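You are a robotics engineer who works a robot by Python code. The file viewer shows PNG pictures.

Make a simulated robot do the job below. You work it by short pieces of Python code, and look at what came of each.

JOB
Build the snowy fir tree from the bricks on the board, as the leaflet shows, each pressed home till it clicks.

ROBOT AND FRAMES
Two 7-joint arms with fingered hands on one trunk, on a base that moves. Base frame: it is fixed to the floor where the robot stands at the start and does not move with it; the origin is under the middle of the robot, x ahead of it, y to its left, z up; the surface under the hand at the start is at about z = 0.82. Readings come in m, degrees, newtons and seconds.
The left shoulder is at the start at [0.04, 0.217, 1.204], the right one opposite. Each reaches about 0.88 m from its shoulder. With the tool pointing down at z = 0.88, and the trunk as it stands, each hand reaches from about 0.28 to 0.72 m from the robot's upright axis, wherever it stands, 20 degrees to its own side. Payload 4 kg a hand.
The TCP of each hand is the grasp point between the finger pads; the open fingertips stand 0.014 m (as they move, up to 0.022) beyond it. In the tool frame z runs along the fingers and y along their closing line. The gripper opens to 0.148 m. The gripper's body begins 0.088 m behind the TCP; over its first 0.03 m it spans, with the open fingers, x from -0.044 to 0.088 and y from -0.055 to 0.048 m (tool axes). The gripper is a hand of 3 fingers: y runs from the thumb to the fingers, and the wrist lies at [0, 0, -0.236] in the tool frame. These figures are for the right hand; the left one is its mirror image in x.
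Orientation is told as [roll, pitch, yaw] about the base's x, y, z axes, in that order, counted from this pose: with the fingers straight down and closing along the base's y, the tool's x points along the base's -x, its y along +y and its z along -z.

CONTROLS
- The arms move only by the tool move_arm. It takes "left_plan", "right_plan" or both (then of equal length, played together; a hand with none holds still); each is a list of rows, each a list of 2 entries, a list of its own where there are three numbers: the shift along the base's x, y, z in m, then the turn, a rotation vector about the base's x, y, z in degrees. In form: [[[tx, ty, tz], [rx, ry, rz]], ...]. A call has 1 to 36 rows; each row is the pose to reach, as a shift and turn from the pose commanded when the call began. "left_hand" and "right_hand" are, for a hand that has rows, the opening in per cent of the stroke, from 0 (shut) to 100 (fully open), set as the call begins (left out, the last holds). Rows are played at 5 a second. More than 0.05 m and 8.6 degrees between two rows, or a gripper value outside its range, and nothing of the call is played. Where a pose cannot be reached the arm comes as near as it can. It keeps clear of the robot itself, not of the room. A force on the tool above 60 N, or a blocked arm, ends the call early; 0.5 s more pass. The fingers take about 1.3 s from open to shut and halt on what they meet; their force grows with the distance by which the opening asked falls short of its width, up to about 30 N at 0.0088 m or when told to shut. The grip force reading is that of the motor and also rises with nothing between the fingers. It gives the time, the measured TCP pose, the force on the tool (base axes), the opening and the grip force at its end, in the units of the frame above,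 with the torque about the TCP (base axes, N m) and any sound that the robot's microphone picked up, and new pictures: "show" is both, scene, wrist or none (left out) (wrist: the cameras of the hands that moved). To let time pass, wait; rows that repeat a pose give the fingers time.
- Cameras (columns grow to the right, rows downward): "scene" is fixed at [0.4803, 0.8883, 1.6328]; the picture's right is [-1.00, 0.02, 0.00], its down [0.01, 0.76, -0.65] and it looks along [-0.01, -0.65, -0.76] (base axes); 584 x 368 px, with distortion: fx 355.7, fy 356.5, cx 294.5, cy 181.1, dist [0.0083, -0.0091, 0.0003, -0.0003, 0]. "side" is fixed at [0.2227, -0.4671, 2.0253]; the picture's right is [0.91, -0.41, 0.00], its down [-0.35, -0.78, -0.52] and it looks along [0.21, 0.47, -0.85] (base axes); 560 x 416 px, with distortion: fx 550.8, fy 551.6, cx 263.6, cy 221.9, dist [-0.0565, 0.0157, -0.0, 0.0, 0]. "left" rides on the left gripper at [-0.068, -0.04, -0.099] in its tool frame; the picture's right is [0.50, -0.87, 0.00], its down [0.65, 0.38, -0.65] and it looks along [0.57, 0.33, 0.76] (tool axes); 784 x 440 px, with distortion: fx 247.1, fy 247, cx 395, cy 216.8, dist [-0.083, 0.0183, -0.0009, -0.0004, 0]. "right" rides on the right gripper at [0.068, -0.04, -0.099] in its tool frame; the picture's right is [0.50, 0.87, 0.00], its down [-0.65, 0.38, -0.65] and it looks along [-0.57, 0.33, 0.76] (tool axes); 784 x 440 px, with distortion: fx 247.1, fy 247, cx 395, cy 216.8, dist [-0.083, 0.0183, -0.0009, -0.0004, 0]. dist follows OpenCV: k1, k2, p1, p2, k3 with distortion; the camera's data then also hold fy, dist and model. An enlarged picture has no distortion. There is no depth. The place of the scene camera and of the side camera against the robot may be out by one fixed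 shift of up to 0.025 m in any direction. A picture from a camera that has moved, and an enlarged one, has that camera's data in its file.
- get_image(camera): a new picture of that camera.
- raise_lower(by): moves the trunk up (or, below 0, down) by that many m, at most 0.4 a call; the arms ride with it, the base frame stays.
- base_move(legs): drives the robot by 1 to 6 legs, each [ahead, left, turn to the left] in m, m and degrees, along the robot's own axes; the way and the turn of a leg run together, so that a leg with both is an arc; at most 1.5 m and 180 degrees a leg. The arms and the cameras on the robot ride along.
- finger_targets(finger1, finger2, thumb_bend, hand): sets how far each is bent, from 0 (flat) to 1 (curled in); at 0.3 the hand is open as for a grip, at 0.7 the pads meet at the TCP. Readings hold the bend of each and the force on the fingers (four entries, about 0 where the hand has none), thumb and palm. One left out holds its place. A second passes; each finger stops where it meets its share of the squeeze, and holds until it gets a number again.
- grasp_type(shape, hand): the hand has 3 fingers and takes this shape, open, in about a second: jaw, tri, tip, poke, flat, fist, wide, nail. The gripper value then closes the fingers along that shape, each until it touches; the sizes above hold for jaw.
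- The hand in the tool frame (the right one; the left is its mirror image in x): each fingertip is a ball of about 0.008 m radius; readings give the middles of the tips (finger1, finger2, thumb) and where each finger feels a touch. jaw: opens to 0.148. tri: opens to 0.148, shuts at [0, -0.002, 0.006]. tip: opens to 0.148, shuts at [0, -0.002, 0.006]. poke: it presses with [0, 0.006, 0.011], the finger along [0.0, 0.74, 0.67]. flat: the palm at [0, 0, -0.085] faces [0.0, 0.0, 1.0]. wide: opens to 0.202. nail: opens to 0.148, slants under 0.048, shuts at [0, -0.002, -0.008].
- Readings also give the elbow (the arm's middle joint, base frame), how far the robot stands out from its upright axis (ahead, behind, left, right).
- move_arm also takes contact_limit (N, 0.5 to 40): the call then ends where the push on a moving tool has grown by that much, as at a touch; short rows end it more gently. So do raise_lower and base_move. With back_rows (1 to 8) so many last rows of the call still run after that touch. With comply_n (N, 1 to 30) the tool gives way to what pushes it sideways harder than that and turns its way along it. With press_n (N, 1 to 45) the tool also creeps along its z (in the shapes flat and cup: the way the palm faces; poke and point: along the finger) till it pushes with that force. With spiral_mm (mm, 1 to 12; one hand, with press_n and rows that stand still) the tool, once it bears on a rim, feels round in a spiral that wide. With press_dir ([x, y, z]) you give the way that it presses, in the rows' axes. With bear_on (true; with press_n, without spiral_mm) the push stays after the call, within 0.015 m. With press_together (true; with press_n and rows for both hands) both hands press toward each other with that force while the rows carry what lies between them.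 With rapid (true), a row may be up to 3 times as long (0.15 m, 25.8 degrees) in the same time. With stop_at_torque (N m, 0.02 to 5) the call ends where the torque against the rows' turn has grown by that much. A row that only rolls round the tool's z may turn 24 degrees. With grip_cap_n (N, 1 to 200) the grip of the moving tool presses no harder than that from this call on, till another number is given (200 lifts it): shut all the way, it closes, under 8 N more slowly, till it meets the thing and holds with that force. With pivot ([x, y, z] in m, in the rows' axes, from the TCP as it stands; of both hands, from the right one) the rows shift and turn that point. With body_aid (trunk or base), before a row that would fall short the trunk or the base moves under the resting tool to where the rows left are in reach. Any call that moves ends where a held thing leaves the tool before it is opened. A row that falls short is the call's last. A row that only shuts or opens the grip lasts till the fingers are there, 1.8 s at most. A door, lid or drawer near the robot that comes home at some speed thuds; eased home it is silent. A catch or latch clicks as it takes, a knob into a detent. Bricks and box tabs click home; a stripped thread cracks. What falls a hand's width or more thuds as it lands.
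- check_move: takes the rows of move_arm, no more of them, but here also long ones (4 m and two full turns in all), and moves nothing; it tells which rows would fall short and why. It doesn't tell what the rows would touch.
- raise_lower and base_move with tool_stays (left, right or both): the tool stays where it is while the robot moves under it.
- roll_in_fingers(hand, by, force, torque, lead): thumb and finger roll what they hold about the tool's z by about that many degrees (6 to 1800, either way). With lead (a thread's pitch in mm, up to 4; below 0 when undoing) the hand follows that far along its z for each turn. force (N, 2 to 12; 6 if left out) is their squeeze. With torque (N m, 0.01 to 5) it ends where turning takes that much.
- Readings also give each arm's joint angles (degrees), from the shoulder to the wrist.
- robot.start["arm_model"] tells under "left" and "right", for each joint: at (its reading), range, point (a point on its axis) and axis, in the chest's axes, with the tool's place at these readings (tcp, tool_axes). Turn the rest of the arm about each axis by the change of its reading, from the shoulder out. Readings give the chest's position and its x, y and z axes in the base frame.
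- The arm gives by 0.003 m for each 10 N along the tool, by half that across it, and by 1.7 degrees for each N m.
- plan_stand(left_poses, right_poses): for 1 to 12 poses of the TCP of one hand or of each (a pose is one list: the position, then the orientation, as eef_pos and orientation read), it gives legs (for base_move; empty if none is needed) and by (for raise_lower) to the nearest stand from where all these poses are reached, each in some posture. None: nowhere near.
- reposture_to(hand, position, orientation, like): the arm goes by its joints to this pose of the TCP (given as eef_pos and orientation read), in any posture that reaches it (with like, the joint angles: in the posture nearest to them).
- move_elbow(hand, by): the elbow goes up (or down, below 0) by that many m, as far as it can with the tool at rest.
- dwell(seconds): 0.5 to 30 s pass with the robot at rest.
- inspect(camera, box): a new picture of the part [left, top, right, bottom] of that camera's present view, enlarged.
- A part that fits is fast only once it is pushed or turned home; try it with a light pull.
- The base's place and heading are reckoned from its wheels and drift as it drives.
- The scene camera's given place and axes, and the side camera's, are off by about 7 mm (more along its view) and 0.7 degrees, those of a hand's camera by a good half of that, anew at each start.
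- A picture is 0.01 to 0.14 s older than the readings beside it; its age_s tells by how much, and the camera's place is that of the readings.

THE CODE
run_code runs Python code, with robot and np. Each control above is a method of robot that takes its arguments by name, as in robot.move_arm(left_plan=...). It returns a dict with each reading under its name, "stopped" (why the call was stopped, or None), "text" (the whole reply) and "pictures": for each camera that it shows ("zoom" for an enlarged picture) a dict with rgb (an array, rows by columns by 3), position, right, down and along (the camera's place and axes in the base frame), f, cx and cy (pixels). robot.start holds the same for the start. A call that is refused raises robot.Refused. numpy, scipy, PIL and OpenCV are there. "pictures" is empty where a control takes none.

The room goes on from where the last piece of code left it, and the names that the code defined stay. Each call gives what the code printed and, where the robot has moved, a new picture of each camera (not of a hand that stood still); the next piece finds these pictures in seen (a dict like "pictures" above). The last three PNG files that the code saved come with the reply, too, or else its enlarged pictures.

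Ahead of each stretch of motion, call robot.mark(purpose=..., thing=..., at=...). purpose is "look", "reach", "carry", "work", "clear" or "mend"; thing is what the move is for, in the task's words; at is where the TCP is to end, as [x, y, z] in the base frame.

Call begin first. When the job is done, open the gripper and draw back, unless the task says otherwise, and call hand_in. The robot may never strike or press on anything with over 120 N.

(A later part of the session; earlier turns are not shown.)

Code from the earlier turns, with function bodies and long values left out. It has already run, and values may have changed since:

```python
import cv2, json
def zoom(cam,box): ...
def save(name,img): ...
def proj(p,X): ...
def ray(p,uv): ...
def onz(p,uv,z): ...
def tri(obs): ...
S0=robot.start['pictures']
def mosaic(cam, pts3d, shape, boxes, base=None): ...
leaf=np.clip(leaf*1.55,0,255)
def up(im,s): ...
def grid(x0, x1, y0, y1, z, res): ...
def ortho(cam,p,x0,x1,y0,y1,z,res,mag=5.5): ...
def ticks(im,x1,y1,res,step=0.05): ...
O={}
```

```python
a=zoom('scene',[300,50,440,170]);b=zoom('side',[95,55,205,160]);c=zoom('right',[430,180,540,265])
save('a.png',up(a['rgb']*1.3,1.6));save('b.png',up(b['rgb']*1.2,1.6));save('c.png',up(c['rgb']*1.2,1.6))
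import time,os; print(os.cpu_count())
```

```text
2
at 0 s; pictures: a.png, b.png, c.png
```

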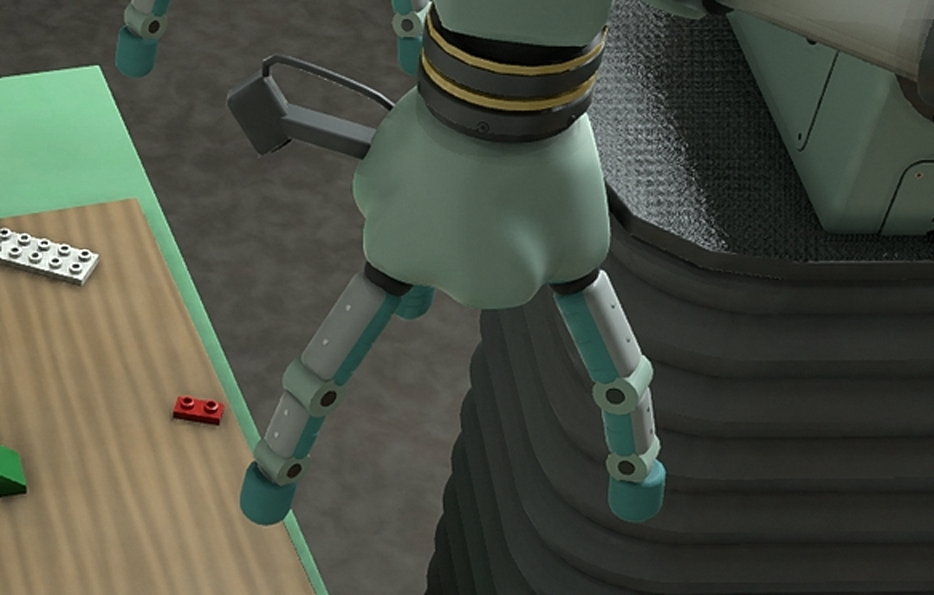

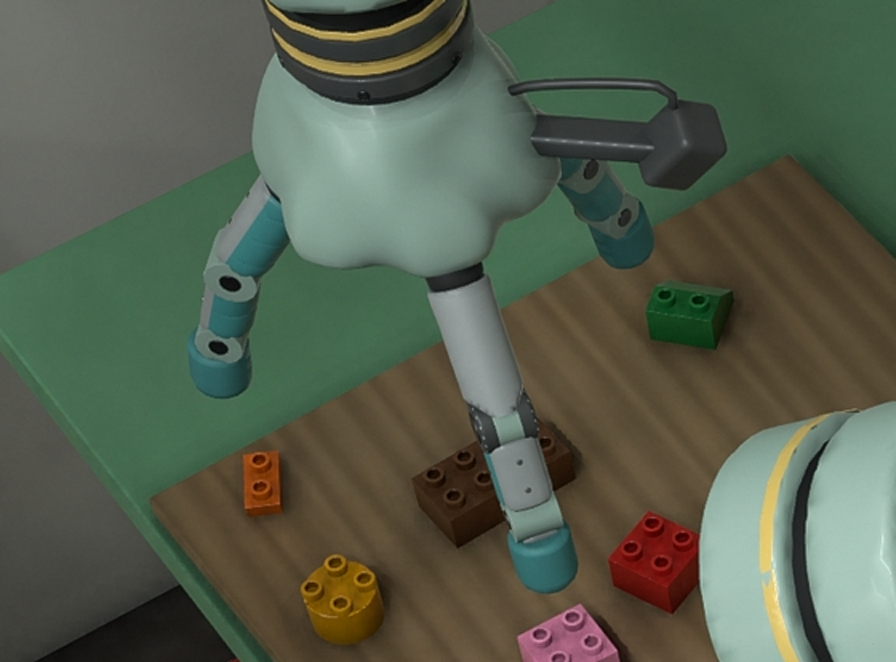

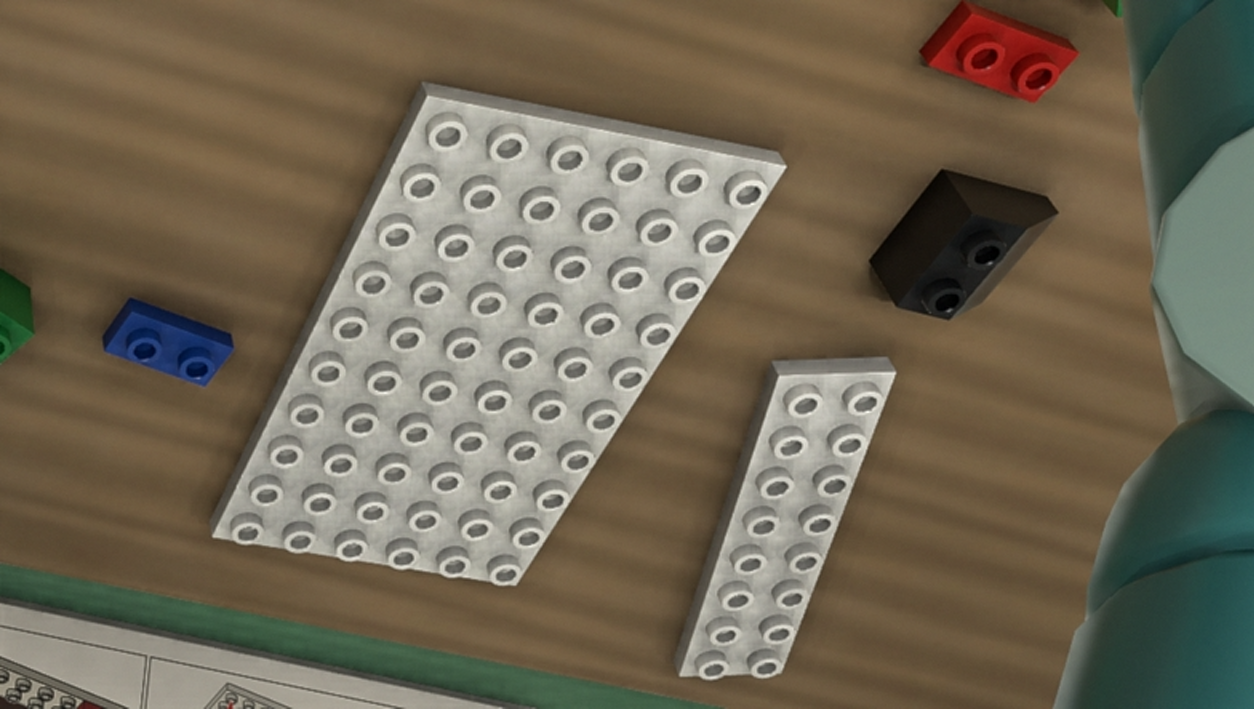

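```python
src=r'''
import numpy as np, cv2
from scipy.spatial.transform import Rotation as Rot
from scipy.optimize import least_squares
from scipy import ndimage as ndi
DIM=dict(p=0.016,gap=0.0002,hb=0.0192,hp=0.0064,ro=0.0048,ri=0.0031,hs=0.0036,lip=0.0034)
def T_(p=(0,0,0),R=None):
    T=np.eye(4);T[:3,3]=p
    if R is not None:T[:3,:3]=R
    return T
def Rz(d): return Rot.from_euler('z',d,degrees=True).as_matrix()
def Rx(d): return Rot.from_euler('x',d,degrees=True).as_matrix()
def Ry(d): return Rot.from_euler('y',d,degrees=True).as_matrix()
def RV(v): return Rot.from_rotvec(v).as_matrix()
def ap(T,P): return np.asarray(P)@T[:3,:3].T+T[:3,3]
def inv(T): return np.linalg.inv(T)
def yawof(T): return np.degrees(np.arctan2(T[1,0],T[0,0]))
def rpy(T): return Rot.from_matrix(T[:3,:3]).as_euler('xyz',degrees=True)
def geom(kind,D=None):
    D=D or DIM
    t,nx,ny=kind; p=D['p']; h=D['hp'] if t=='plate' else D['hb']
    a=nx*p/2-D['gap']; b=ny*p/2-D['gap']
    studs=[((i-(nx-1)/2)*p,(j-(ny-1)/2)*p) for i in range(nx) for j in range(ny)]
    if t=='slope': studs=[s for s in studs if s[0]>0]
    P=[];Tn=[];tag=[]
    def seg(A,B,n,g):
        A=np.array(A,float);B=np.array(B,float)
        s=(np.arange(n)+1.0)/(n+1)
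        P.append(A+(B-A)*s[:,None]);Tn.append(np.tile((B-A)/np.linalg.norm(B-A),(n,1)));tag.extend([g]*n)
    def circ(c,r,z,n,g):
        th=(np.arange(n)+0.5)*2*np.pi/n
        P.append(np.stack([c[0]+r*np.cos(th),c[1]+r*np.sin(th),np.full(n,z)],1));Tn.append(np.stack([-np.sin(th),np.cos(th),0*th],1));tag.extend([g]*n)
    planes=None;cyl=[(s[0],s[1],D['ro'],h,h+D['hs']) for s in studs]
    k=7
    if t=='round':
        circ((0,0),a,h,48,0);circ((0,0),a,0,48,1);cyl.append((0,0,a,0,h))
    else:
        planes=[(1,0,0,a),(-1,0,0,a),(0,1,0,b),(0,-1,0,b),(0,0,1,h),(0,0,-1,0)]
        x0=-a;hl=h
        if t=='slope':
            x0=D.get('sx',0.0);hl=D['lip']; n=np.array([-(h-hl),0,a+x0]);n/=np.linalg.norm(n);planes.append((n[0],0,n[2],n[0]*x0+n[2]*h))
        for s in (1,-1):
            seg((-a,s*b,0),(a,s*b,0),k*nx,1);seg((s*a,-b,0),(s*a,b,0),k*ny,1)
            seg((x0,s*b,h),(a,s*b,h),k*(1 if t=='slope' else nx),0)
            seg((a,s*b,0),(a,s*b,h),3 if t=='plate' else 8,0);seg((-a,s*b,0),(-a,s*b,hl),8 if t=='brick' else 2,0)
            if t=='slope': seg((-a,s*b,hl),(x0,s*b,h),10,0)
        seg((a,-b,h),(a,b,h),k*ny,0);seg((x0,-b,h),(x0,b,h),k*ny,0)
        if t=='slope': seg((-a,-b,hl),(-a,b,hl),k*ny,0)
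        planes=np.array(planes,float)
    n=8 if len(studs)>20 else 14
    for s in studs:
        circ(s,D['ro'],h+D['hs'],n,2);circ(s,D['ri'],h+D['hs'],n,3);circ(s,D['ro'],h,n,4)
    return dict(P=np.vstack(P),Tn=np.vstack(Tn),tag=np.array(tag),planes=planes,cyl=np.array(cyl),h=h,a=a,b=b,studs=np.array(studs))
def blocked(g,T,P,C,e=0.00015):
    Ti=inv(T);p=ap(Ti,P);c=ap(Ti,C[None])[0];d=c-p;d/=np.linalg.norm(d,axis=1,keepdims=True)
    out=np.zeros(len(p),bool)
    rad=np.hypot(g['a'],g['b'])+g['h']+0.005
    near=np.linalg.norm(np.cross(p,d),axis=1)<rad
    if not near.any(): return out
    p=p[near];d=d[near];o=np.zeros(len(p),bool)
    if g['planes'] is not None:
        N=g['planes'][:,:3];num=g['planes'][:,3]-e-p@N.T;den=d@N.T;den=np.where(abs(den)<1e-9,1e-9,den);t=num/den
        t1=np.where(den>0,t,np.inf).min(1);t0=np.maximum(np.where(den<0,t,-np.inf).max(1),0);o|=t1>t0
    cy=g['cyl'];q=p[:,None,:2]-cy[None,:,:2];A=(d[:,:2]**2).sum(1)[:,None]+1e-12;B=(q*d[:,None,:2]).sum(2);Cc=(q**2).sum(2)-(cy[:,2]-e)**2
    disc=B*B-A*Cc;s=np.sqrt(np.maximum(disc,0));ta=(-B-s)/A;tb=(-B+s)/A
    dz=np.where(abs(d[:,2:])<1e-9,1e-9,d[:,2:]);za=(cy[:,3]-p[:,2:])/dz;zb=(cy[:,4]-e-p[:,2:])/dz
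    t0=np.maximum(np.maximum(ta,np.minimum(za,zb)),0);t1=np.minimum(tb,np.maximum(za,zb))
    o|=((disc>0)&(t1>t0)).any(1);out[near]=o
    return out
def camT(p):
    R=np.stack([p['right'],p['down'],p['along']],1);U,_,V=np.linalg.svd(R);return T_(p['position'],U@V)
def dT(v): return T_(v[:3],RV(v[3:6]))
def pr(p,Tc,X):
    x=(X-Tc[:3,3])@Tc[:3,:3]
    return np.stack([p['f']*x[:,0]/x[:,2]+p['cx'],p.get('fy',p['f'])*x[:,1]/x[:,2]+p['cy']],1)
def prep(p):
    if 'g' not in p:
        im=np.sqrt(p['rgb'].astype(np.float32)+6)*16
        p['g']=cv2.GaussianBlur(im,(0,0),0.8)
    return p['g']
def search(p,uv,nr,rng,thr=1.5):
    im=prep(p);H,W=im.shape[:2]
    s=np.arange(-rng-1,rng+1.01,0.5);tg=np.stack([-nr[:,1],nr[:,0]],1)
    pf=0
    for o in (-1.2,0,1.2):
        q=(uv[:,None]+nr[:,None]*s[None,:,None]+tg[:,None]*o).astype(np.float32)
        pf=pf+cv2.remap(im,q[...,0],q[...,1],cv2.INTER_LINEAR,borderMode=cv2.BORDER_REPLICATE)/3
    g=np.linalg.norm(pf[:,2:]-pf[:,:-2],axis=2);s=s[1:-1]
    pk=np.zeros_like(g,bool);pk[:,1:-1]=(g[:,1:-1]>=g[:,:-2])&(g[:,1:-1]>g[:,2:])
    sc=np.where(pk,np.sqrt(g)*np.exp(-0.5*(s/(0.7*rng))**2),0)
    i=np.clip(sc.argmax(1),1,len(s)-2);r=np.arange(len(uv))
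    a,b,c=g[r,i-1],g[r,i],g[r,i+1];off=s[i]+0.25*np.clip((a-c)/np.minimum(a-2*b+c,-1e-6),-1,1)
    ok=(sc.max(1)>0)&(b>thr)&(uv[:,0]>3)&(uv[:,1]>3)&(uv[:,0]<W-4)&(uv[:,1]<H-4)
    return off,np.where(ok,np.clip(b/8,0,1),0)
def capblock(P,C,caps):
    out=np.zeros(len(P),bool);d=C-P;d/=np.linalg.norm(d,axis=1,keepdims=True)
    for A,B,r in caps:
        for s in np.linspace(0,1,max(2,int(np.linalg.norm(B-A)/0.004))):
            q=A+(B-A)*s-P;t=np.maximum((q*d).sum(1),0);out|=np.linalg.norm(q-d*t[:,None],axis=1)<r
    return out
def visible(g,T,Tc,occ,caps=()):
    P=ap(T,g['P']);C=Tc[:3,3];v=~blocked(g,T,P,C)
    for go,To in occ:
        v&=~blocked(go,To,P,C,-0.0001)
    if len(caps): v&=~capblock(P,C,caps)
    return v
def match(p,Tc,g,T,vis,rng_m):
    idx=np.where(vis)[0]
    if len(idx)==0: return None
    P=ap(T,g['P'][idx]);uv=pr(p,Tc,P);t=pr(p,Tc,P+1e-4*g['Tn'][idx]@T[:3,:3].T)-uv
    t/=np.linalg.norm(t,axis=1,keepdims=True)+1e-12;nr=np.stack([-t[:,1],t[:,0]],1)
    dep=np.median((P-Tc[:3,3])@Tc[:3,2]);rng=float(np.clip(rng_m*p['f']/dep,1.5,30))
    off,w=search(p,uv,nr,rng);k=w>0
    if k.sum()<3: return None
    return dict(idx=idx[k],nr=nr[k],q=uv[k]+nr[k]*off[k,None],w=w[k],mm=dep/p['f']*1000)
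def gn(fun,x0,prior,it=3,c=0.7):
    # fun -> (res px, weight); prior: sigma for each x (about zero)
    x=x0.copy()
    for _ in range(it):
        r,w=fun(x);J=np.zeros((len(r),len(x)))
        for i in range(len(x)):
            y=x.copy();y[i]+=1e-6;J[:,i]=(fun(y)[0]-r)/1e-6
        W=w/(1+(r/c)**2)
        A=J.T@(J*W[:,None])+np.diag(1/prior**2);x=x-np.linalg.solve(A,J.T@(W*r)+x/prior**2)
    r,w=fun(x)
    return x,r,np.linalg.inv(A)
def draw(p,Tc,items,s=1.5,gain=1.3):
    im=np.ascontiguousarray(np.clip(cv2.resize(p['rgb'],None,fx=s,fy=s,interpolation=cv2.INTER_CUBIC).astype(np.float32)*gain,0,255).astype(np.uint8))
    for P,col in items:
        if len(P)==0: continue
        for u in (pr(p,Tc,P)+0.5)*s-0.5:
            if abs(u).max()<5000: cv2.circle(im,(int(u[0]*8),int(u[1]*8)),8,col,-1,cv2.LINE_AA,3)
    return im
'''
open('vis.py','w').write(src); exec(src)
KIND=dict(base=('plate',10,6),brown=('brick',4,2),g28=('plate',8,2),g24=('brick',4,2),w28=('plate',8,2),g22=('brick',2,2),w26=('plate',6,2),
 sA=('slope',2,2),sB=('slope',2,2),sC=('slope',2,2),sD=('slope',2,2),sE=('slope',2,2),sF=('slope',2,2),black=('slope',2,2),
 rL=('plate',1,2),rR=('plate',1,2),b12=('plate',1,2),o12=('plate',1,2),yel=('round',2,2),r22=('brick',2,2),b22=('brick',2,2),pink=('brick',2,2))
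G={k:geom(v) for k,v in KIND.items()}
# stud centres picked in the ortho pictures (scene, side, right)
def o2w(px): return np.array([0.76-px[1]*0.0006,0.68-px[0]*0.0006,0.83])
picks={ # name: list of (local stud xy in mm, scene, side, right)
'base':[((72,40),(542,275),(486,270),(506,236)),((72,-40),(673,236),(614,221),(639,196)),((-72,40),(612,510),None,(581,475)),((-72,-40),(743,471),None,(714,435))],
'w28':[((56,8),(375,287),None,(335,248)),((56,-8),(398,271),None,(358,232)),((-56,8),(475,447),None,(441,413)),((-56,-8),(498,432),None,(464,398))],
'g28':[((56,8),(983,145),(919,126),(953,102)),((56,-8),(1005,129),(942,109),(976,85)),((-56,8),(1097,298),None,(1069,257)),((-56,-8),(1119,281),None,(1091,239))],
'g24':[((24,8),(891,210),(798,189),(831,155)),((24,-8),(919,215),(825,194),(859,160)),((-24,8),(877,292),None,(816,239)),((-24,-8),(904,297),None,(844,244))],
'w26':[((40,8),(1473,356),(1409,330),None),((40,-8),(1498,367),(1433,341),None),((-40,8),(1417,480),None,(1393,439)),((-40,-8),(1442,491),None,(1418,450))],
'g22':[((8,8),(1207,76),(1108,53),(1153,15)),((8,-8),(1234,76),(1135,54),(1181,15)),((-8,8),(1206,103),(1107,80),(1152,43)),((-8,-8),(1234,103),(1134,81),(1180,43))],
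'b22':[((8,8),(1418,162),(1317,136),(1369,101)),((8,-8),(1444,170),(1342,144),(1396,110)),((-8,8),(1409,188),(1309,162),(1360,128)),((-8,-8),(1435,196),(1334,170),(1387,137))],
'sA':[((8,8),(1069,378),None,(1015,327)),((8,-8),(1096,373),None,(1042,321))],
'sB':[((8,8),(1301,276),(1204,247),(1251,221)),((8,-8),(1317,254),(1219,225),(1266,197))],
'sC':[((8,8),(1241,165),(1147,141),(1190,105)),((8,-8),(1252,190),(1157,166),(1200,131))],
'sD':[((8,8),(1410,62),(1308,37),None),((8,-8),(1427,83),(1326,58),None)],
'sE':[((8,8),(560,690),(478,670),None),((8,-8),(579,670),(497,650),None)],
'sF':[((8,8),(118,462),(37,447),None),((8,-8),(102,484),(20,469),None)],
'black':[((8,8),(527,518),None,(457,475)),((8,-8),(533,545),None,(464,503))],
'rL':[((0,8),(552,610),(498,596),(522,578)),((0,-8),(579,606),(524,592),(549,574))],
'rR':[((0,8),(1167,603),(1110,581),(1143,565)),((0,-8),(1161,629),(1104,607),(1137,592))],
'b12':[((0,8),(758,313),None,(726,274)),((0,-8),(785,311),None,(754,272))],
'o12':[((0,8),(103,818),(54,809),(66,794)),((0,-8),(129,825),(79,816),(92,801))],
'yel':[((8,8),(253,804),(174,787),(176,773)),((8,-8),(276,789),(196,772),(199,757)),((-8,8),(268,827),(188,809),(192,796)),((-8,-8),(291,812),(211,794),(216,781))],
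'r22':[((8,8),(317,575),(235,558),None),((8,-8),(339,559),(258,543),None),((-8,8),(333,598),(250,581),None),((-8,-8),(355,581),(272,565),None)],
'pink':[((8,8),(376,660),(295,642),None),((8,-8),(403,655),(322,637),None),((-8,8),(381,687),(300,669),None),((-8,-8),(408,682),(327,664),None)],
'brown':[((24,8),(180,628),None,None),((24,-8),(207,622),None,None),((-24,8),(201,708),(122,693),None),((-24,-8),(228,702),(149,687),None)]}
names=list(picks); cams=['scene','side','right']
obs=[]
for n in names:
    for l,*ps_ in picks[n]:
        for c,px in zip(cams,ps_):
            if px is None: continue
            Tc=camT(S0[c]); x=(o2w(px)-Tc[:3,3])@Tc[:3,:3]
            obs.append((n,c,np.array([l[0]/1e3,l[1]/1e3,G[n]['h']+0.0036]),x[:2]/x[2],x[2]))
x0=[]
for n in names:
    L=np.array([p[0] for p in picks[n]])/1e3; Wd=np.array([o2w(p[1])[:2] for p in picks[n]])
    zl=L@[1,1j]; zw=Wd@[1,1j]; a=np.angle(((zw-zw.mean())*np.conj(zl-zl.mean())).sum()); c=zw.mean()-np.exp(1j*a)*zl.mean(); x0+= [c.real,c.imag,a]
x0=np.array(x0+[0]*18+[0.82,1.0])
def f(x):
    r=[];Tcs={c:camT(S0[c])@dT(x[66+6*i:72+6*i]) for i,c in enumerate(cams)}
    for n,c,l,m,dep in obs:
        i=names.index(n); P=Rz(np.degrees(x[3*i+2]))@l+[x[3*i],x[3*i+1],x[84]]
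        q=(P-Tcs[c][:3,3])@Tcs[c][:3,:3]; r+=list((q[:2]/q[2]-m)*dep/0.0005)
    for i,c in enumerate(cams):
        s=(0.015,0.012) if c!='right' else (0.003,0.005)
        r+=list(x[66+6*i:69+6*i]/s[0])+list(x[69+6*i:72+6*i]/s[1])
    return np.array(r)
sol=least_squares(f,x0); x=sol.x
print(np.sqrt(np.mean(sol.fun**2))*0.5,'mm', 'zb',x[84]); print(x[66:84].reshape(3,6).round(4))
ZB=x[84]; POSE={n:T_([x[3*i],x[3*i+1],ZB],Rz(np.degrees(x[3*i+2]))) for i,n in enumerate(names)}
CORR={c:dT(x[66+6*i:72+6*i]) for i,c in enumerate(cams)}; CORR['left']=np.eye(4)
for n in names: print(n,POSE[n][:3,3].round(4),round(yawof(POSE[n]),1))
```

```text
0.3677512330945747 mm zb 0.8316402379935847
[[-0.0088 -0.0049  0.005  -0.0037 -0.0053 -0.0074]
 [ 0.0072  0.0128 -0.0005  0.0004  0.0045  0.0025]
 [ 0.0009  0.0002 -0.0002  0.0056 -0.0021 -0.0017]]
base [0.5482 0.3014 0.8316] 17.4
w28 [0.5556 0.4227 0.8316] 32.4
g28 [0.6449 0.0628 0.8316] 37.0
g24 [0.6181 0.1641 0.8316] -9.6
w26 [ 0.5232 -0.1765  0.8316] -23.5
g22 [ 0.7144 -0.0208  0.8316] -1.3
b22 [ 0.6638 -0.1401  0.8316] -17.8
sA [0.5405 0.0551 0.8316] 11.7
sB [ 0.6096 -0.0797  0.8316] 56.3
sC [ 0.661  -0.0301  0.8316] -68.2
sD [ 0.7201 -0.1291  0.8316] -49.7
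sE [0.3636 0.3452 0.8316] 46.7
sF [0.4922 0.625  0.8316] -126.3
black [0.4532 0.3828 0.8316] -76.7
rL [0.4095 0.3455 0.8316] 8.5
rR [ 0.4082 -0.0059  0.8316] -102.7
b12 [0.5851 0.2262 0.8316] 4.7
o12 [0.2811 0.6087 0.8316] -15.1
yel [0.2934 0.5231 0.8316] 33.7
r22 [0.427  0.4871 0.8316] 35.2
pink [0.3735 0.454  0.8316] 10.7
brown [0.3758 0.563  0.8316] 15.0
at 0 s; pictures: none, as the robot has not moved
```

```python
RES={'scene':(584,368),'side':(560,416),'left':(784,440),'right':(784,440)}
def zat(cam,X,base=None,mag=6.0):
    base=base or robot.get_image(camera=cam)['pictures'][cam]
    Xn=ap(camT(base)@inv(CORR[cam])@inv(camT(base)),np.array(X,float)[None])
    if (Xn[0]-base['position'])@base['along']<0.02: return None
    u=proj(base,Xn)[0]; W,H=RES[cam]; bw,bh=W/mag,H/mag
    if not(0<u[0]<W and 0<u[1]<H): return None
    x=min(max(u[0]-bw/2,0),W-bw);y=min(max(u[1]-bh/2,0),H-bh)
    z=zoom(cam,[round(x),round(y),round(x+bw),round(y+bh)]); z['cam']=cam; return z
def TC(z): return camT(z)@CORR[z['cam']]
hidden={'side':['base','w28','g28','g24','w26','sA','black','b12','brown'],'right':['sE','sF','r22','pink','brown','w26'],'scene':[],'left':[n for n in names if n not in('sE','r22','pink','yel','o12','rL','black')]}
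V0=[]
for cam in ['scene','side','right']:
    for n in names:
        if n in hidden[cam]: continue
        z=zat(cam,POSE[n][:3,3]+[0,0,0.01],S0[cam],mag=5.9 if n!='base' else 5)
        if z: V0.append((n,z))
print(len(V0))
dk=['hb','hp','ro','ri','hs','lip','gap']
def ba0(rngs):
    global ZB,G
    for rg in rngs:
        M=[]
        for n,z in V0:
            v=visible(G[n],POSE[n],TC(z),[(G[m],POSE[m]) for m in names if m!=n])
            m=match(z,TC(z),G[n],POSE[n],v,rg)
            if m: M.append((n,z,m))
        dG={}
        for k in dk:
            D=dict(DIM);D[k]+=1e-4; dG[k]={n:(geom(KIND[n],D)['P']-G[n]['P'])/1e-4 for n in names}
        def fun(x):
            r=[];w=[]
            for n,z,m in M:
                i=names.index(n);j=cams.index(z['cam'])
                P=G[n]['P'][m['idx']]+sum(dG[k][n][m['idx']]*x[85+a] for a,k in enumerate(dk))
                T=POSE[n]@T_([x[3*i],x[3*i+1],x[84]],RV([0,0,x[3*i+2]]))
                r.append(((pr(z,TC(z)@dT(x[66+6*j:72+6*j]),ap(T,P))-m['q'])*m['nr']).sum(1));w.append(m['w'])
            return np.concatenate(r),np.concatenate(w)
        prior=np.array([0.01,0.01,0.2]*22+[0.005]*12+[1e-6]*6+[0.005]+[0.002]*len(dk))
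        x,r,_=gn(fun,np.zeros(len(prior)),prior,it=2)
        for i,n in enumerate(names): POSE[n]=POSE[n]@T_([x[3*i],x[3*i+1],x[84]],RV([0,0,x[3*i+2]]))
        for j,c in enumerate(cams): CORR[c]=CORR[c]@dT(x[66+6*j:72+6*j])
        for a,k in enumerate(dk): DIM[k]+=x[85+a]
        ZB+=x[84]; G={k:geom(v) for k,v in KIND.items()}
        print(rg,np.median(abs(r)).round(2),round(ZB,4),{k:round(DIM[k]*1e3,2) for k in dk})
ba0([0.0015,0.001,0.0008,0.0007])
def overlay(z,ns,poses=None,s=1.5,caps=()):
    poses=poses or POSE; it=[]
    for n in ns:
        v=visible(G[n],poses[n],TC(z),[(G[m],poses[m]) for m in poses if m!=n],caps); it.append((ap(poses[n],G[n]['P'][v]),(255,0,255)))
    return draw(z,TC(z),it,s)
def crop(z,n,s=3,hw=0.033):
    im=overlay(z,[n],s=s); u=pr(z,TC(z),POSE[n][None,:3,3]+[0,0,0.01])[0]*s
    return cv2.getRectSubPix(im,(450,450),(float(u[0]),float(u[1])))
sel=[(n,z) for n,z in V0 if n in('sB','rR')]
save('a.png',np.vstack([np.hstack([crop(z,n) for n,z in sel if n==k]) for k in('sB','rR')]))
```

```text
51
0.0015 0.28 0.8323 {'hb': np.float64(18.79), 'hp': np.float64(5.95), 'ro': np.float64(4.58), 'ri': np.float64(2.88), 'hs': np.float64(4.1), 'lip': np.float64(3.15), 'gap': np.float64(0.25)}
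0.001 0.2 0.8323 {'hb': np.float64(18.74), 'hp': np.float64(5.89), 'ro': np.float64(4.58), 'ri': np.float64(2.84), 'hs': np.float64(4.21), 'lip': np.float64(3.29), 'gap': np.float64(0.25)}
0.0008 0.2 0.8323 {'hb': np.float64(18.73), 'hp': np.float64(5.88), 'ro': np.float64(4.59), 'ri': np.float64(2.85), 'hs': np.float64(4.22), 'lip': np.float64(3.48), 'gap': np.float64(0.25)}
0.0007 0.2 0.8323 {'hb': np.float64(18.74), 'hp': np.float64(5.89), 'ro': np.float64(4.59), 'ri': np.float64(2.85), 'hs': np.float64(4.22), 'lip': np.float64(3.58), 'gap': np.float64(0.25)}
at 0 s; pictures: a.png
```

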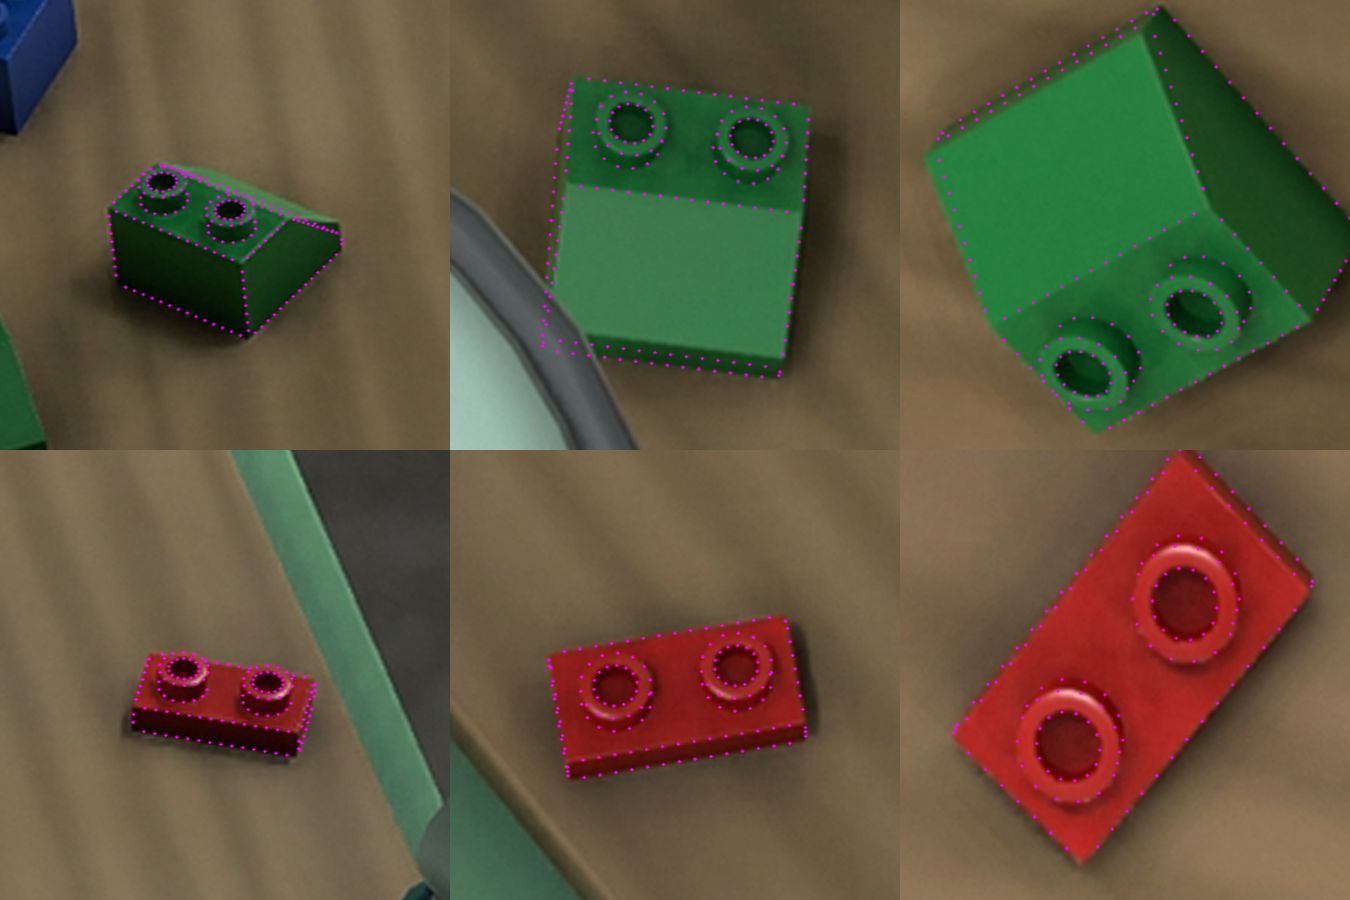

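```python
DIM['lip']=0.005; G={k:geom(v) for k,v in KIND.items()}; ba0([0.0008,0.0007])
for n in names: print(n,POSE[n][:3,3].round(4),round(yawof(POSE[n]),1))
a=zoom('scene',[330,60,560,330]);b=zoom('side',[0,170,300,416]);c=zoom('right',[230,0,680,200])
for nme,z in zip('abc',(a,b,c)): save(nme+'.png',up(255*(z['rgb']/255.)**0.55,1.5))
za,zb_,zc=a,b,c
```

```text
0.0008 0.19 0.8323 {'hb': np.float64(18.73), 'hp': np.float64(5.89), 'ro': np.float64(4.59), 'ri': np.float64(2.85), 'hs': np.float64(4.22), 'lip': np.float64(6.33), 'gap': np.float64(0.25)}
0.0007 0.19 0.8324 {'hb': np.float64(18.73), 'hp': np.float64(5.89), 'ro': np.float64(4.59), 'ri': np.float64(2.85), 'hs': np.float64(4.22), 'lip': np.float64(6.59), 'gap': np.float64(0.26)}
base [0.5483 0.3012 0.8324] 17.0
w28 [0.5553 0.4221 0.8324] 32.5
g28 [0.6445 0.0628 0.8324] 37.0
g24 [0.6176 0.1638 0.8324] -9.8
w26 [ 0.5231 -0.1761  0.8324] -23.8
g22 [ 0.7142 -0.0208  0.8324] -1.8
b22 [ 0.6636 -0.14    0.8324] -18.6
sA [0.5404 0.0555 0.8324] 10.8
sB [ 0.6088 -0.0796  0.8324] 57.7
sC [ 0.6602 -0.0295  0.8324] -66.1
sD [ 0.7201 -0.1291  0.8324] -48.9
sE [0.3639 0.3449 0.8324] 47.9
sF [0.4912 0.6238 0.8324] -126.0
black [0.4529 0.3819 0.8324] -76.8
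rL [0.4095 0.3446 0.8324] 9.2
rR [ 0.4082 -0.006   0.8324] -104.2
b12 [0.5849 0.2258 0.8324] 5.3
o12 [0.281  0.6077 0.8324] -15.4
yel [0.2933 0.5223 0.8324] 33.4
r22 [0.4266 0.4864 0.8324] 35.4
pink [0.3732 0.4533 0.8324] 10.8
brown [0.3755 0.562  0.8324] 15.1
at 0 s; pictures: a.png, b.png, c.png
```

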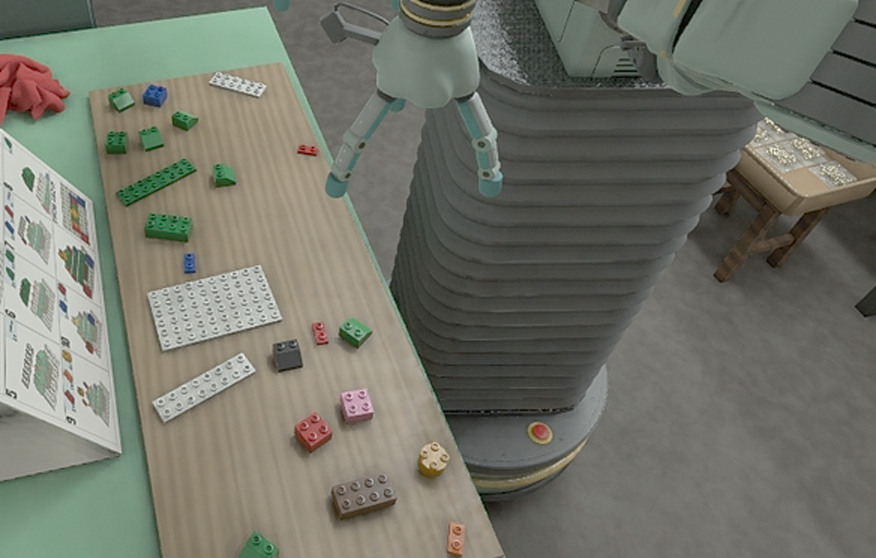

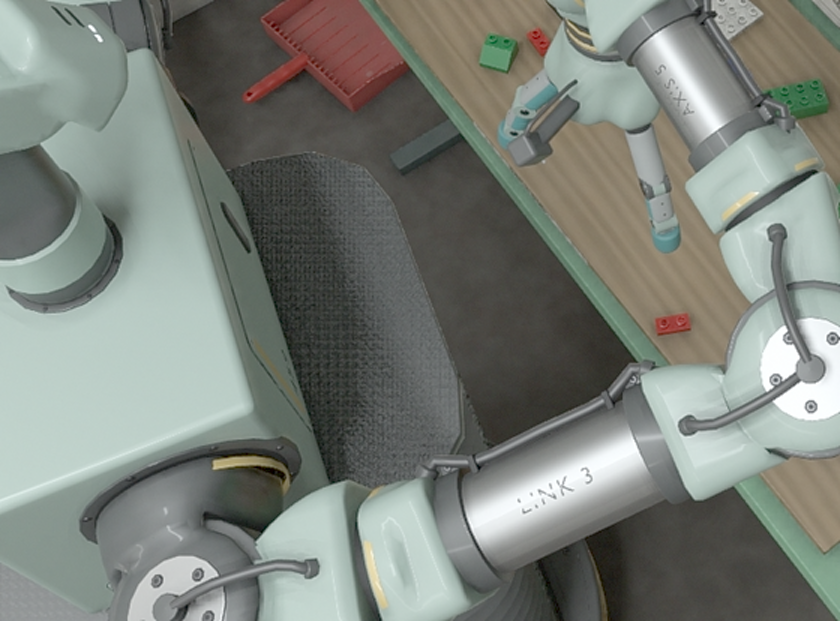

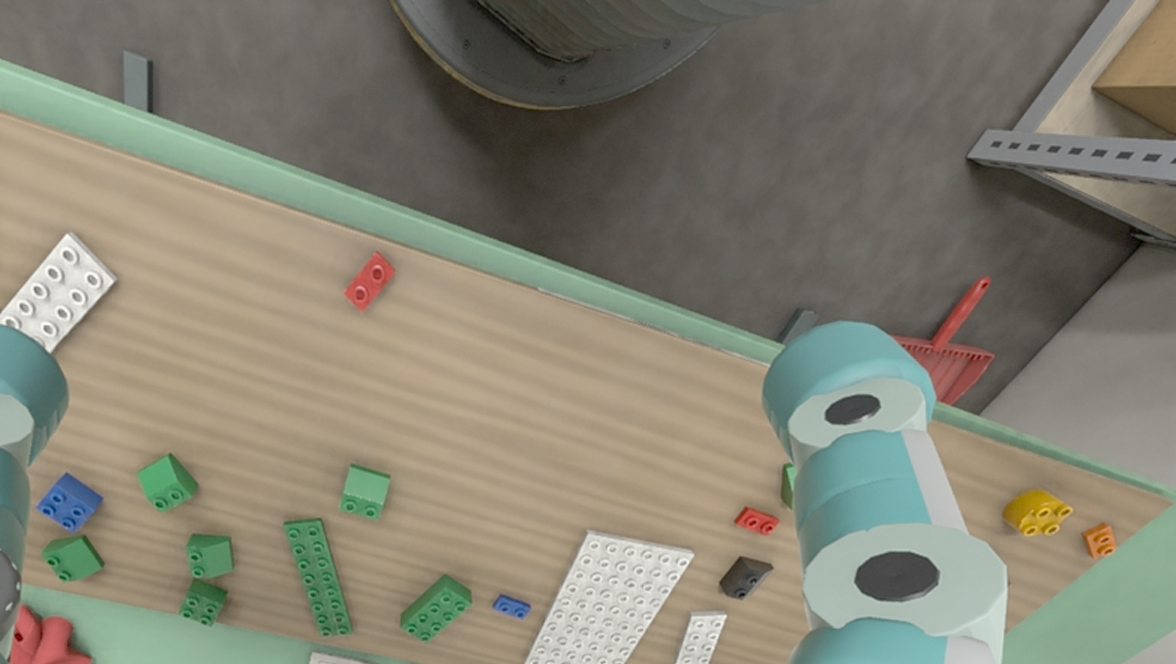

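```python
U=np.array([np.cos(np.radians(13.5)),np.sin(np.radians(13.5))]);Vv=np.array([-U[1],U[0]])
def uvw(X): X=np.atleast_2d(X); return np.c_[X[:,:2]@U,X[:,:2]@Vv,X[:,2]].round(3)
print('feet',uvw(onz(zc,np.array([[135,55],[808,312]])/1.5,0.02)), 'dustpan',uvw(onz(zc,np.array([[985,280]])/1.5,0.02)),'shelf',uvw(onz(zc,np.array([[975,155]])/1.5,0.0)))
for zz in (0.9,1.0,1.1): print('bellows front',zz,onz(zb_,np.array([[400,215],[460,380],[330,155]])/1.5,zz).round(3).tolist())
print('table edge',uvw(onz(zc,np.array([[500,245],[100,95]])/1.5,0.82)))
AM=robot.start['arm_model']
def fk(h,q):
    m=AM[h];T=np.eye(4);pts=[]
    for a,p,qi,q0 in zip(m['axis'],m['point'],q,m['at']):
        p=np.array(p);pts.append(ap(T,p));R=RV(np.array(a)/np.linalg.norm(a)*np.radians(qi-q0));T=T@T_(p-R@p,R)
    return T@T_(m['tcp'],np.array(m['tool_axes']).T),pts
R0=np.diag([-1.,1,-1])
def toolR(o): return Rot.from_euler('xyz',o,degrees=True).as_matrix()@R0
def ik(h,Tg,q0,it=60):
    m=AM[h];lo,hi=np.array(m['range']).T;q=np.array(q0,float)
    for _ in range(it):
        T=np.eye(4);J=np.zeros((6,7));Ax=[];Pt=[]
        for a,p,qi,qq in zip(m['axis'],m['point'],q,m['at']):
            a=np.array(a)/np.linalg.norm(a);p=np.array(p);Ax.append(T[:3,:3]@a);Pt.append(ap(T,p));R=RV(a*np.radians(qi-qq));T=T@T_(p-R@p,R)
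        T=T@T_(m['tcp'],np.array(m['tool_axes']).T)
        e=np.r_[Tg[:3,3]-T[:3,3],0.3*Rot.from_matrix(Tg[:3,:3]@T[:3,:3].T).as_rotvec()]
        if np.linalg.norm(e)<3e-4: break
        for i in range(7): J[:3,i]=np.cross(Ax[i],T[:3,3]-Pt[i]);J[3:,i]=0.3*Ax[i]
        Wt=np.clip(np.minimum(q-lo,hi-q)/25,0.05,1)
        dq=Wt*(J.T@np.linalg.solve((J*Wt)@J.T+1e-4*np.eye(6),e));dq*=min(1,0.25/abs(dq).max())
        q=np.clip(q+np.degrees(dq),lo,hi)
    return q,np.linalg.norm(e)
for (u,v,hd) in [(0.10,0.14,13.5),(0.11,0.12,13.5)]:
    c=u*U+v*Vv; Tch=T_([c[0]+0.003,c[1],1.204],Rz(hd)); print('stand',c.round(3),hd)
    for h,ns in (('right',['base','g28','g24','w26','g22','b22','sA','sB','sC','sD','rR','b12']),('left',['base','brown','w28','sE','sF','rL','o12','yel','r22'])):
        for n in ns:
            y=(yawof(POSE[n])+60)%180-60
            q,e=ik(h,inv(Tch)@T_(POSE[n][:3,3]+[0,0,0.02],toolR([0,0,y])),AM[h]['at'])
            print(h,n,round(y),q.round(),round(e,4))
```

```text
feet [[ 0.386 -0.529  0.02 ]
 [ 0.405  0.707  0.02 ]] dustpan [[0.265 0.987 0.02 ]] shelf [[0.12  0.822 0.   ]]
bellows front 0.9 [[0.205, 0.189, 0.9], [0.203, 0.013, 0.9], [0.163, 0.279, 0.9]]
bellows front 1.0 [[0.206, 0.131, 1.0], [0.205, -0.03, 1.0], [0.169, 0.212, 1.0]]
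bellows front 1.1 [[0.208, 0.073, 1.1], [0.207, -0.072, 1.1], [0.174, 0.146, 1.1]]
table edge [[ 0.358 -0.027  0.82 ]
 [ 0.353 -0.261  0.82 ]]
stand [0.065 0.159] 13.5
right base 17 [  76.    7.  -90.   79. -136.  104.  127.] 0.0
right g28 37 [  78.   37.  -92.   86. -128.   96.   86.] 0.0
right g24 -10 [  73.   25.  -84.   84. -138.  105.  139.] 0.0001
right w26 -24 [  62.   78.  -80.  114. -130.   91.  137.] 0.0002
right g22 -2 [  76.   39.  -86.   66. -128.   98.  103.] 0.0001
right b22 -19 [  71.   58.  -82.   81. -128.   97.  116.] 0.0
right sA 11 [  72.   45.  -87.  112. -138.  103.  128.] 0.0
right sB 58 [  78.   58.  -95.   98. -125.   91.   60.] 0.0001
right sC 114 [  84.   47. -103.   84. -117.   86.    3.] 0.0
right sD -49 [  72.   47.  -78.   62. -131.  100.  135.] 0.0
right rR 76 [  75.   58. -102.  141. -144.   98.   84.] 0.0
right b12 5 [  75.   17.  -87.   84. -137.  105.  132.] 0.0
left base 17 [-66. 147.  53.  99. -99.  60. -22.] 0.2479
left brown 15 [ -66.  131.   29.  118. -109.   53.  -40.] 0.0002
left w28 32 [-66. 147.  44.  91. -89.  57. -27.] 0.1682
left sE 48 [ -66.  147.   45.  133. -125.   60.   41.] 0.1276
left sF 54 [-66. 147.  19.  85. -63.  44. -39.] 0.0279
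left rL 9 [ -66.  147.   47.  124. -116.   58.   -8.] 0.1375
left o12 -15 [ -58.  110.   23.  128. -123.   64.  -80.] 0.0
left yel 33 [ -66.  126.   27.  136. -130.   59.   -3.] 0.0001
left r22 35 [ -66.  147.   30.  114. -101.   46.   -9.] 0.0223
stand [0.079 0.142] 13.5
right base 17 [  75.    4.  -90.   78. -137.  104.  129.] 0.0
right g28 37 [  77.   36.  -92.   88. -129.   97.   90.] 0.0001
right g24 -10 [  73.   23.  -85.   85. -139.  106.  141.] 0.0
right w26 -24 [  61.   77.  -80.  118. -131.   92.  141.] 0.0001
right g22 -2 [  75.   39.  -86.   71. -129.   99.  107.] 0.0
right b22 -19 [  71.   58.  -82.   86. -129.   97.  120.] 0.0
right sA 11 [  71.   43.  -88.  114. -139.  104.  131.] 0.0
right sB 58 [  78.   58.  -95.  102. -127.   92.   64.] 0.0
right sC 114 [  84.   46. -103.   88. -119.   87.    7.] 0.0
right sD -49 [  71.   49.  -77.   68. -132.  101.  140.] 0.0001
right rR 76 [  75.   54. -103.  143. -146.  100.   89.] 0.0001
right b12 5 [  74.   15.  -88.   84. -138.  105.  134.] 0.0
left base 17 [ -66.  147.   52.  101. -100.   60.  -22.] 0.2242
left brown 15 [ -66.  126.   30.  119. -112.   57.  -44.] 0.0002
left w28 32 [-66. 147.  42.  93. -89.  55. -27.] 0.1448
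left sE 48 [ -66.  147.   42.  135. -127.   59.   42.] 0.1085
left sF 54 [-66. 147.  15.  86. -59.  42. -43.] 0.0108
left rL 9 [ -66.  147.   44.  126. -118.   57.   -7.] 0.1168
left o12 -15 [ -53.  105.   20.  127. -123.   67.  -87.] 0.0
left yel 33 [ -65.  120.   27.  137. -131.   63.   -9.] 0.0
left r22 35 [ -66.  147.   26.  116. -101.   43.   -8.] 0.0002
at 0 s; pictures: none, as the robot has not moved
```

```python
a=zoom('left',[230,130,530,400]);b=zoom('right',[580,0,784,140]);c=zoom('side',[0,0,200,200])
for nme,z in zip('abc',(a,b,c)): save(nme+'.png',up(255*(z['rgb']/255.)**0.7,1.5))
za,zb_,zc=a,b,c
print(uvw(onz(S0['left'],[[360,164],[457,248],[490,365]],0.0)))
```

```text
[[ 0.109  0.809  0.   ]
 [-0.856  0.809  0.   ]
 [-3.435  1.915  0.   ]]
at 0 s; pictures: a.png, b.png, c.png
```

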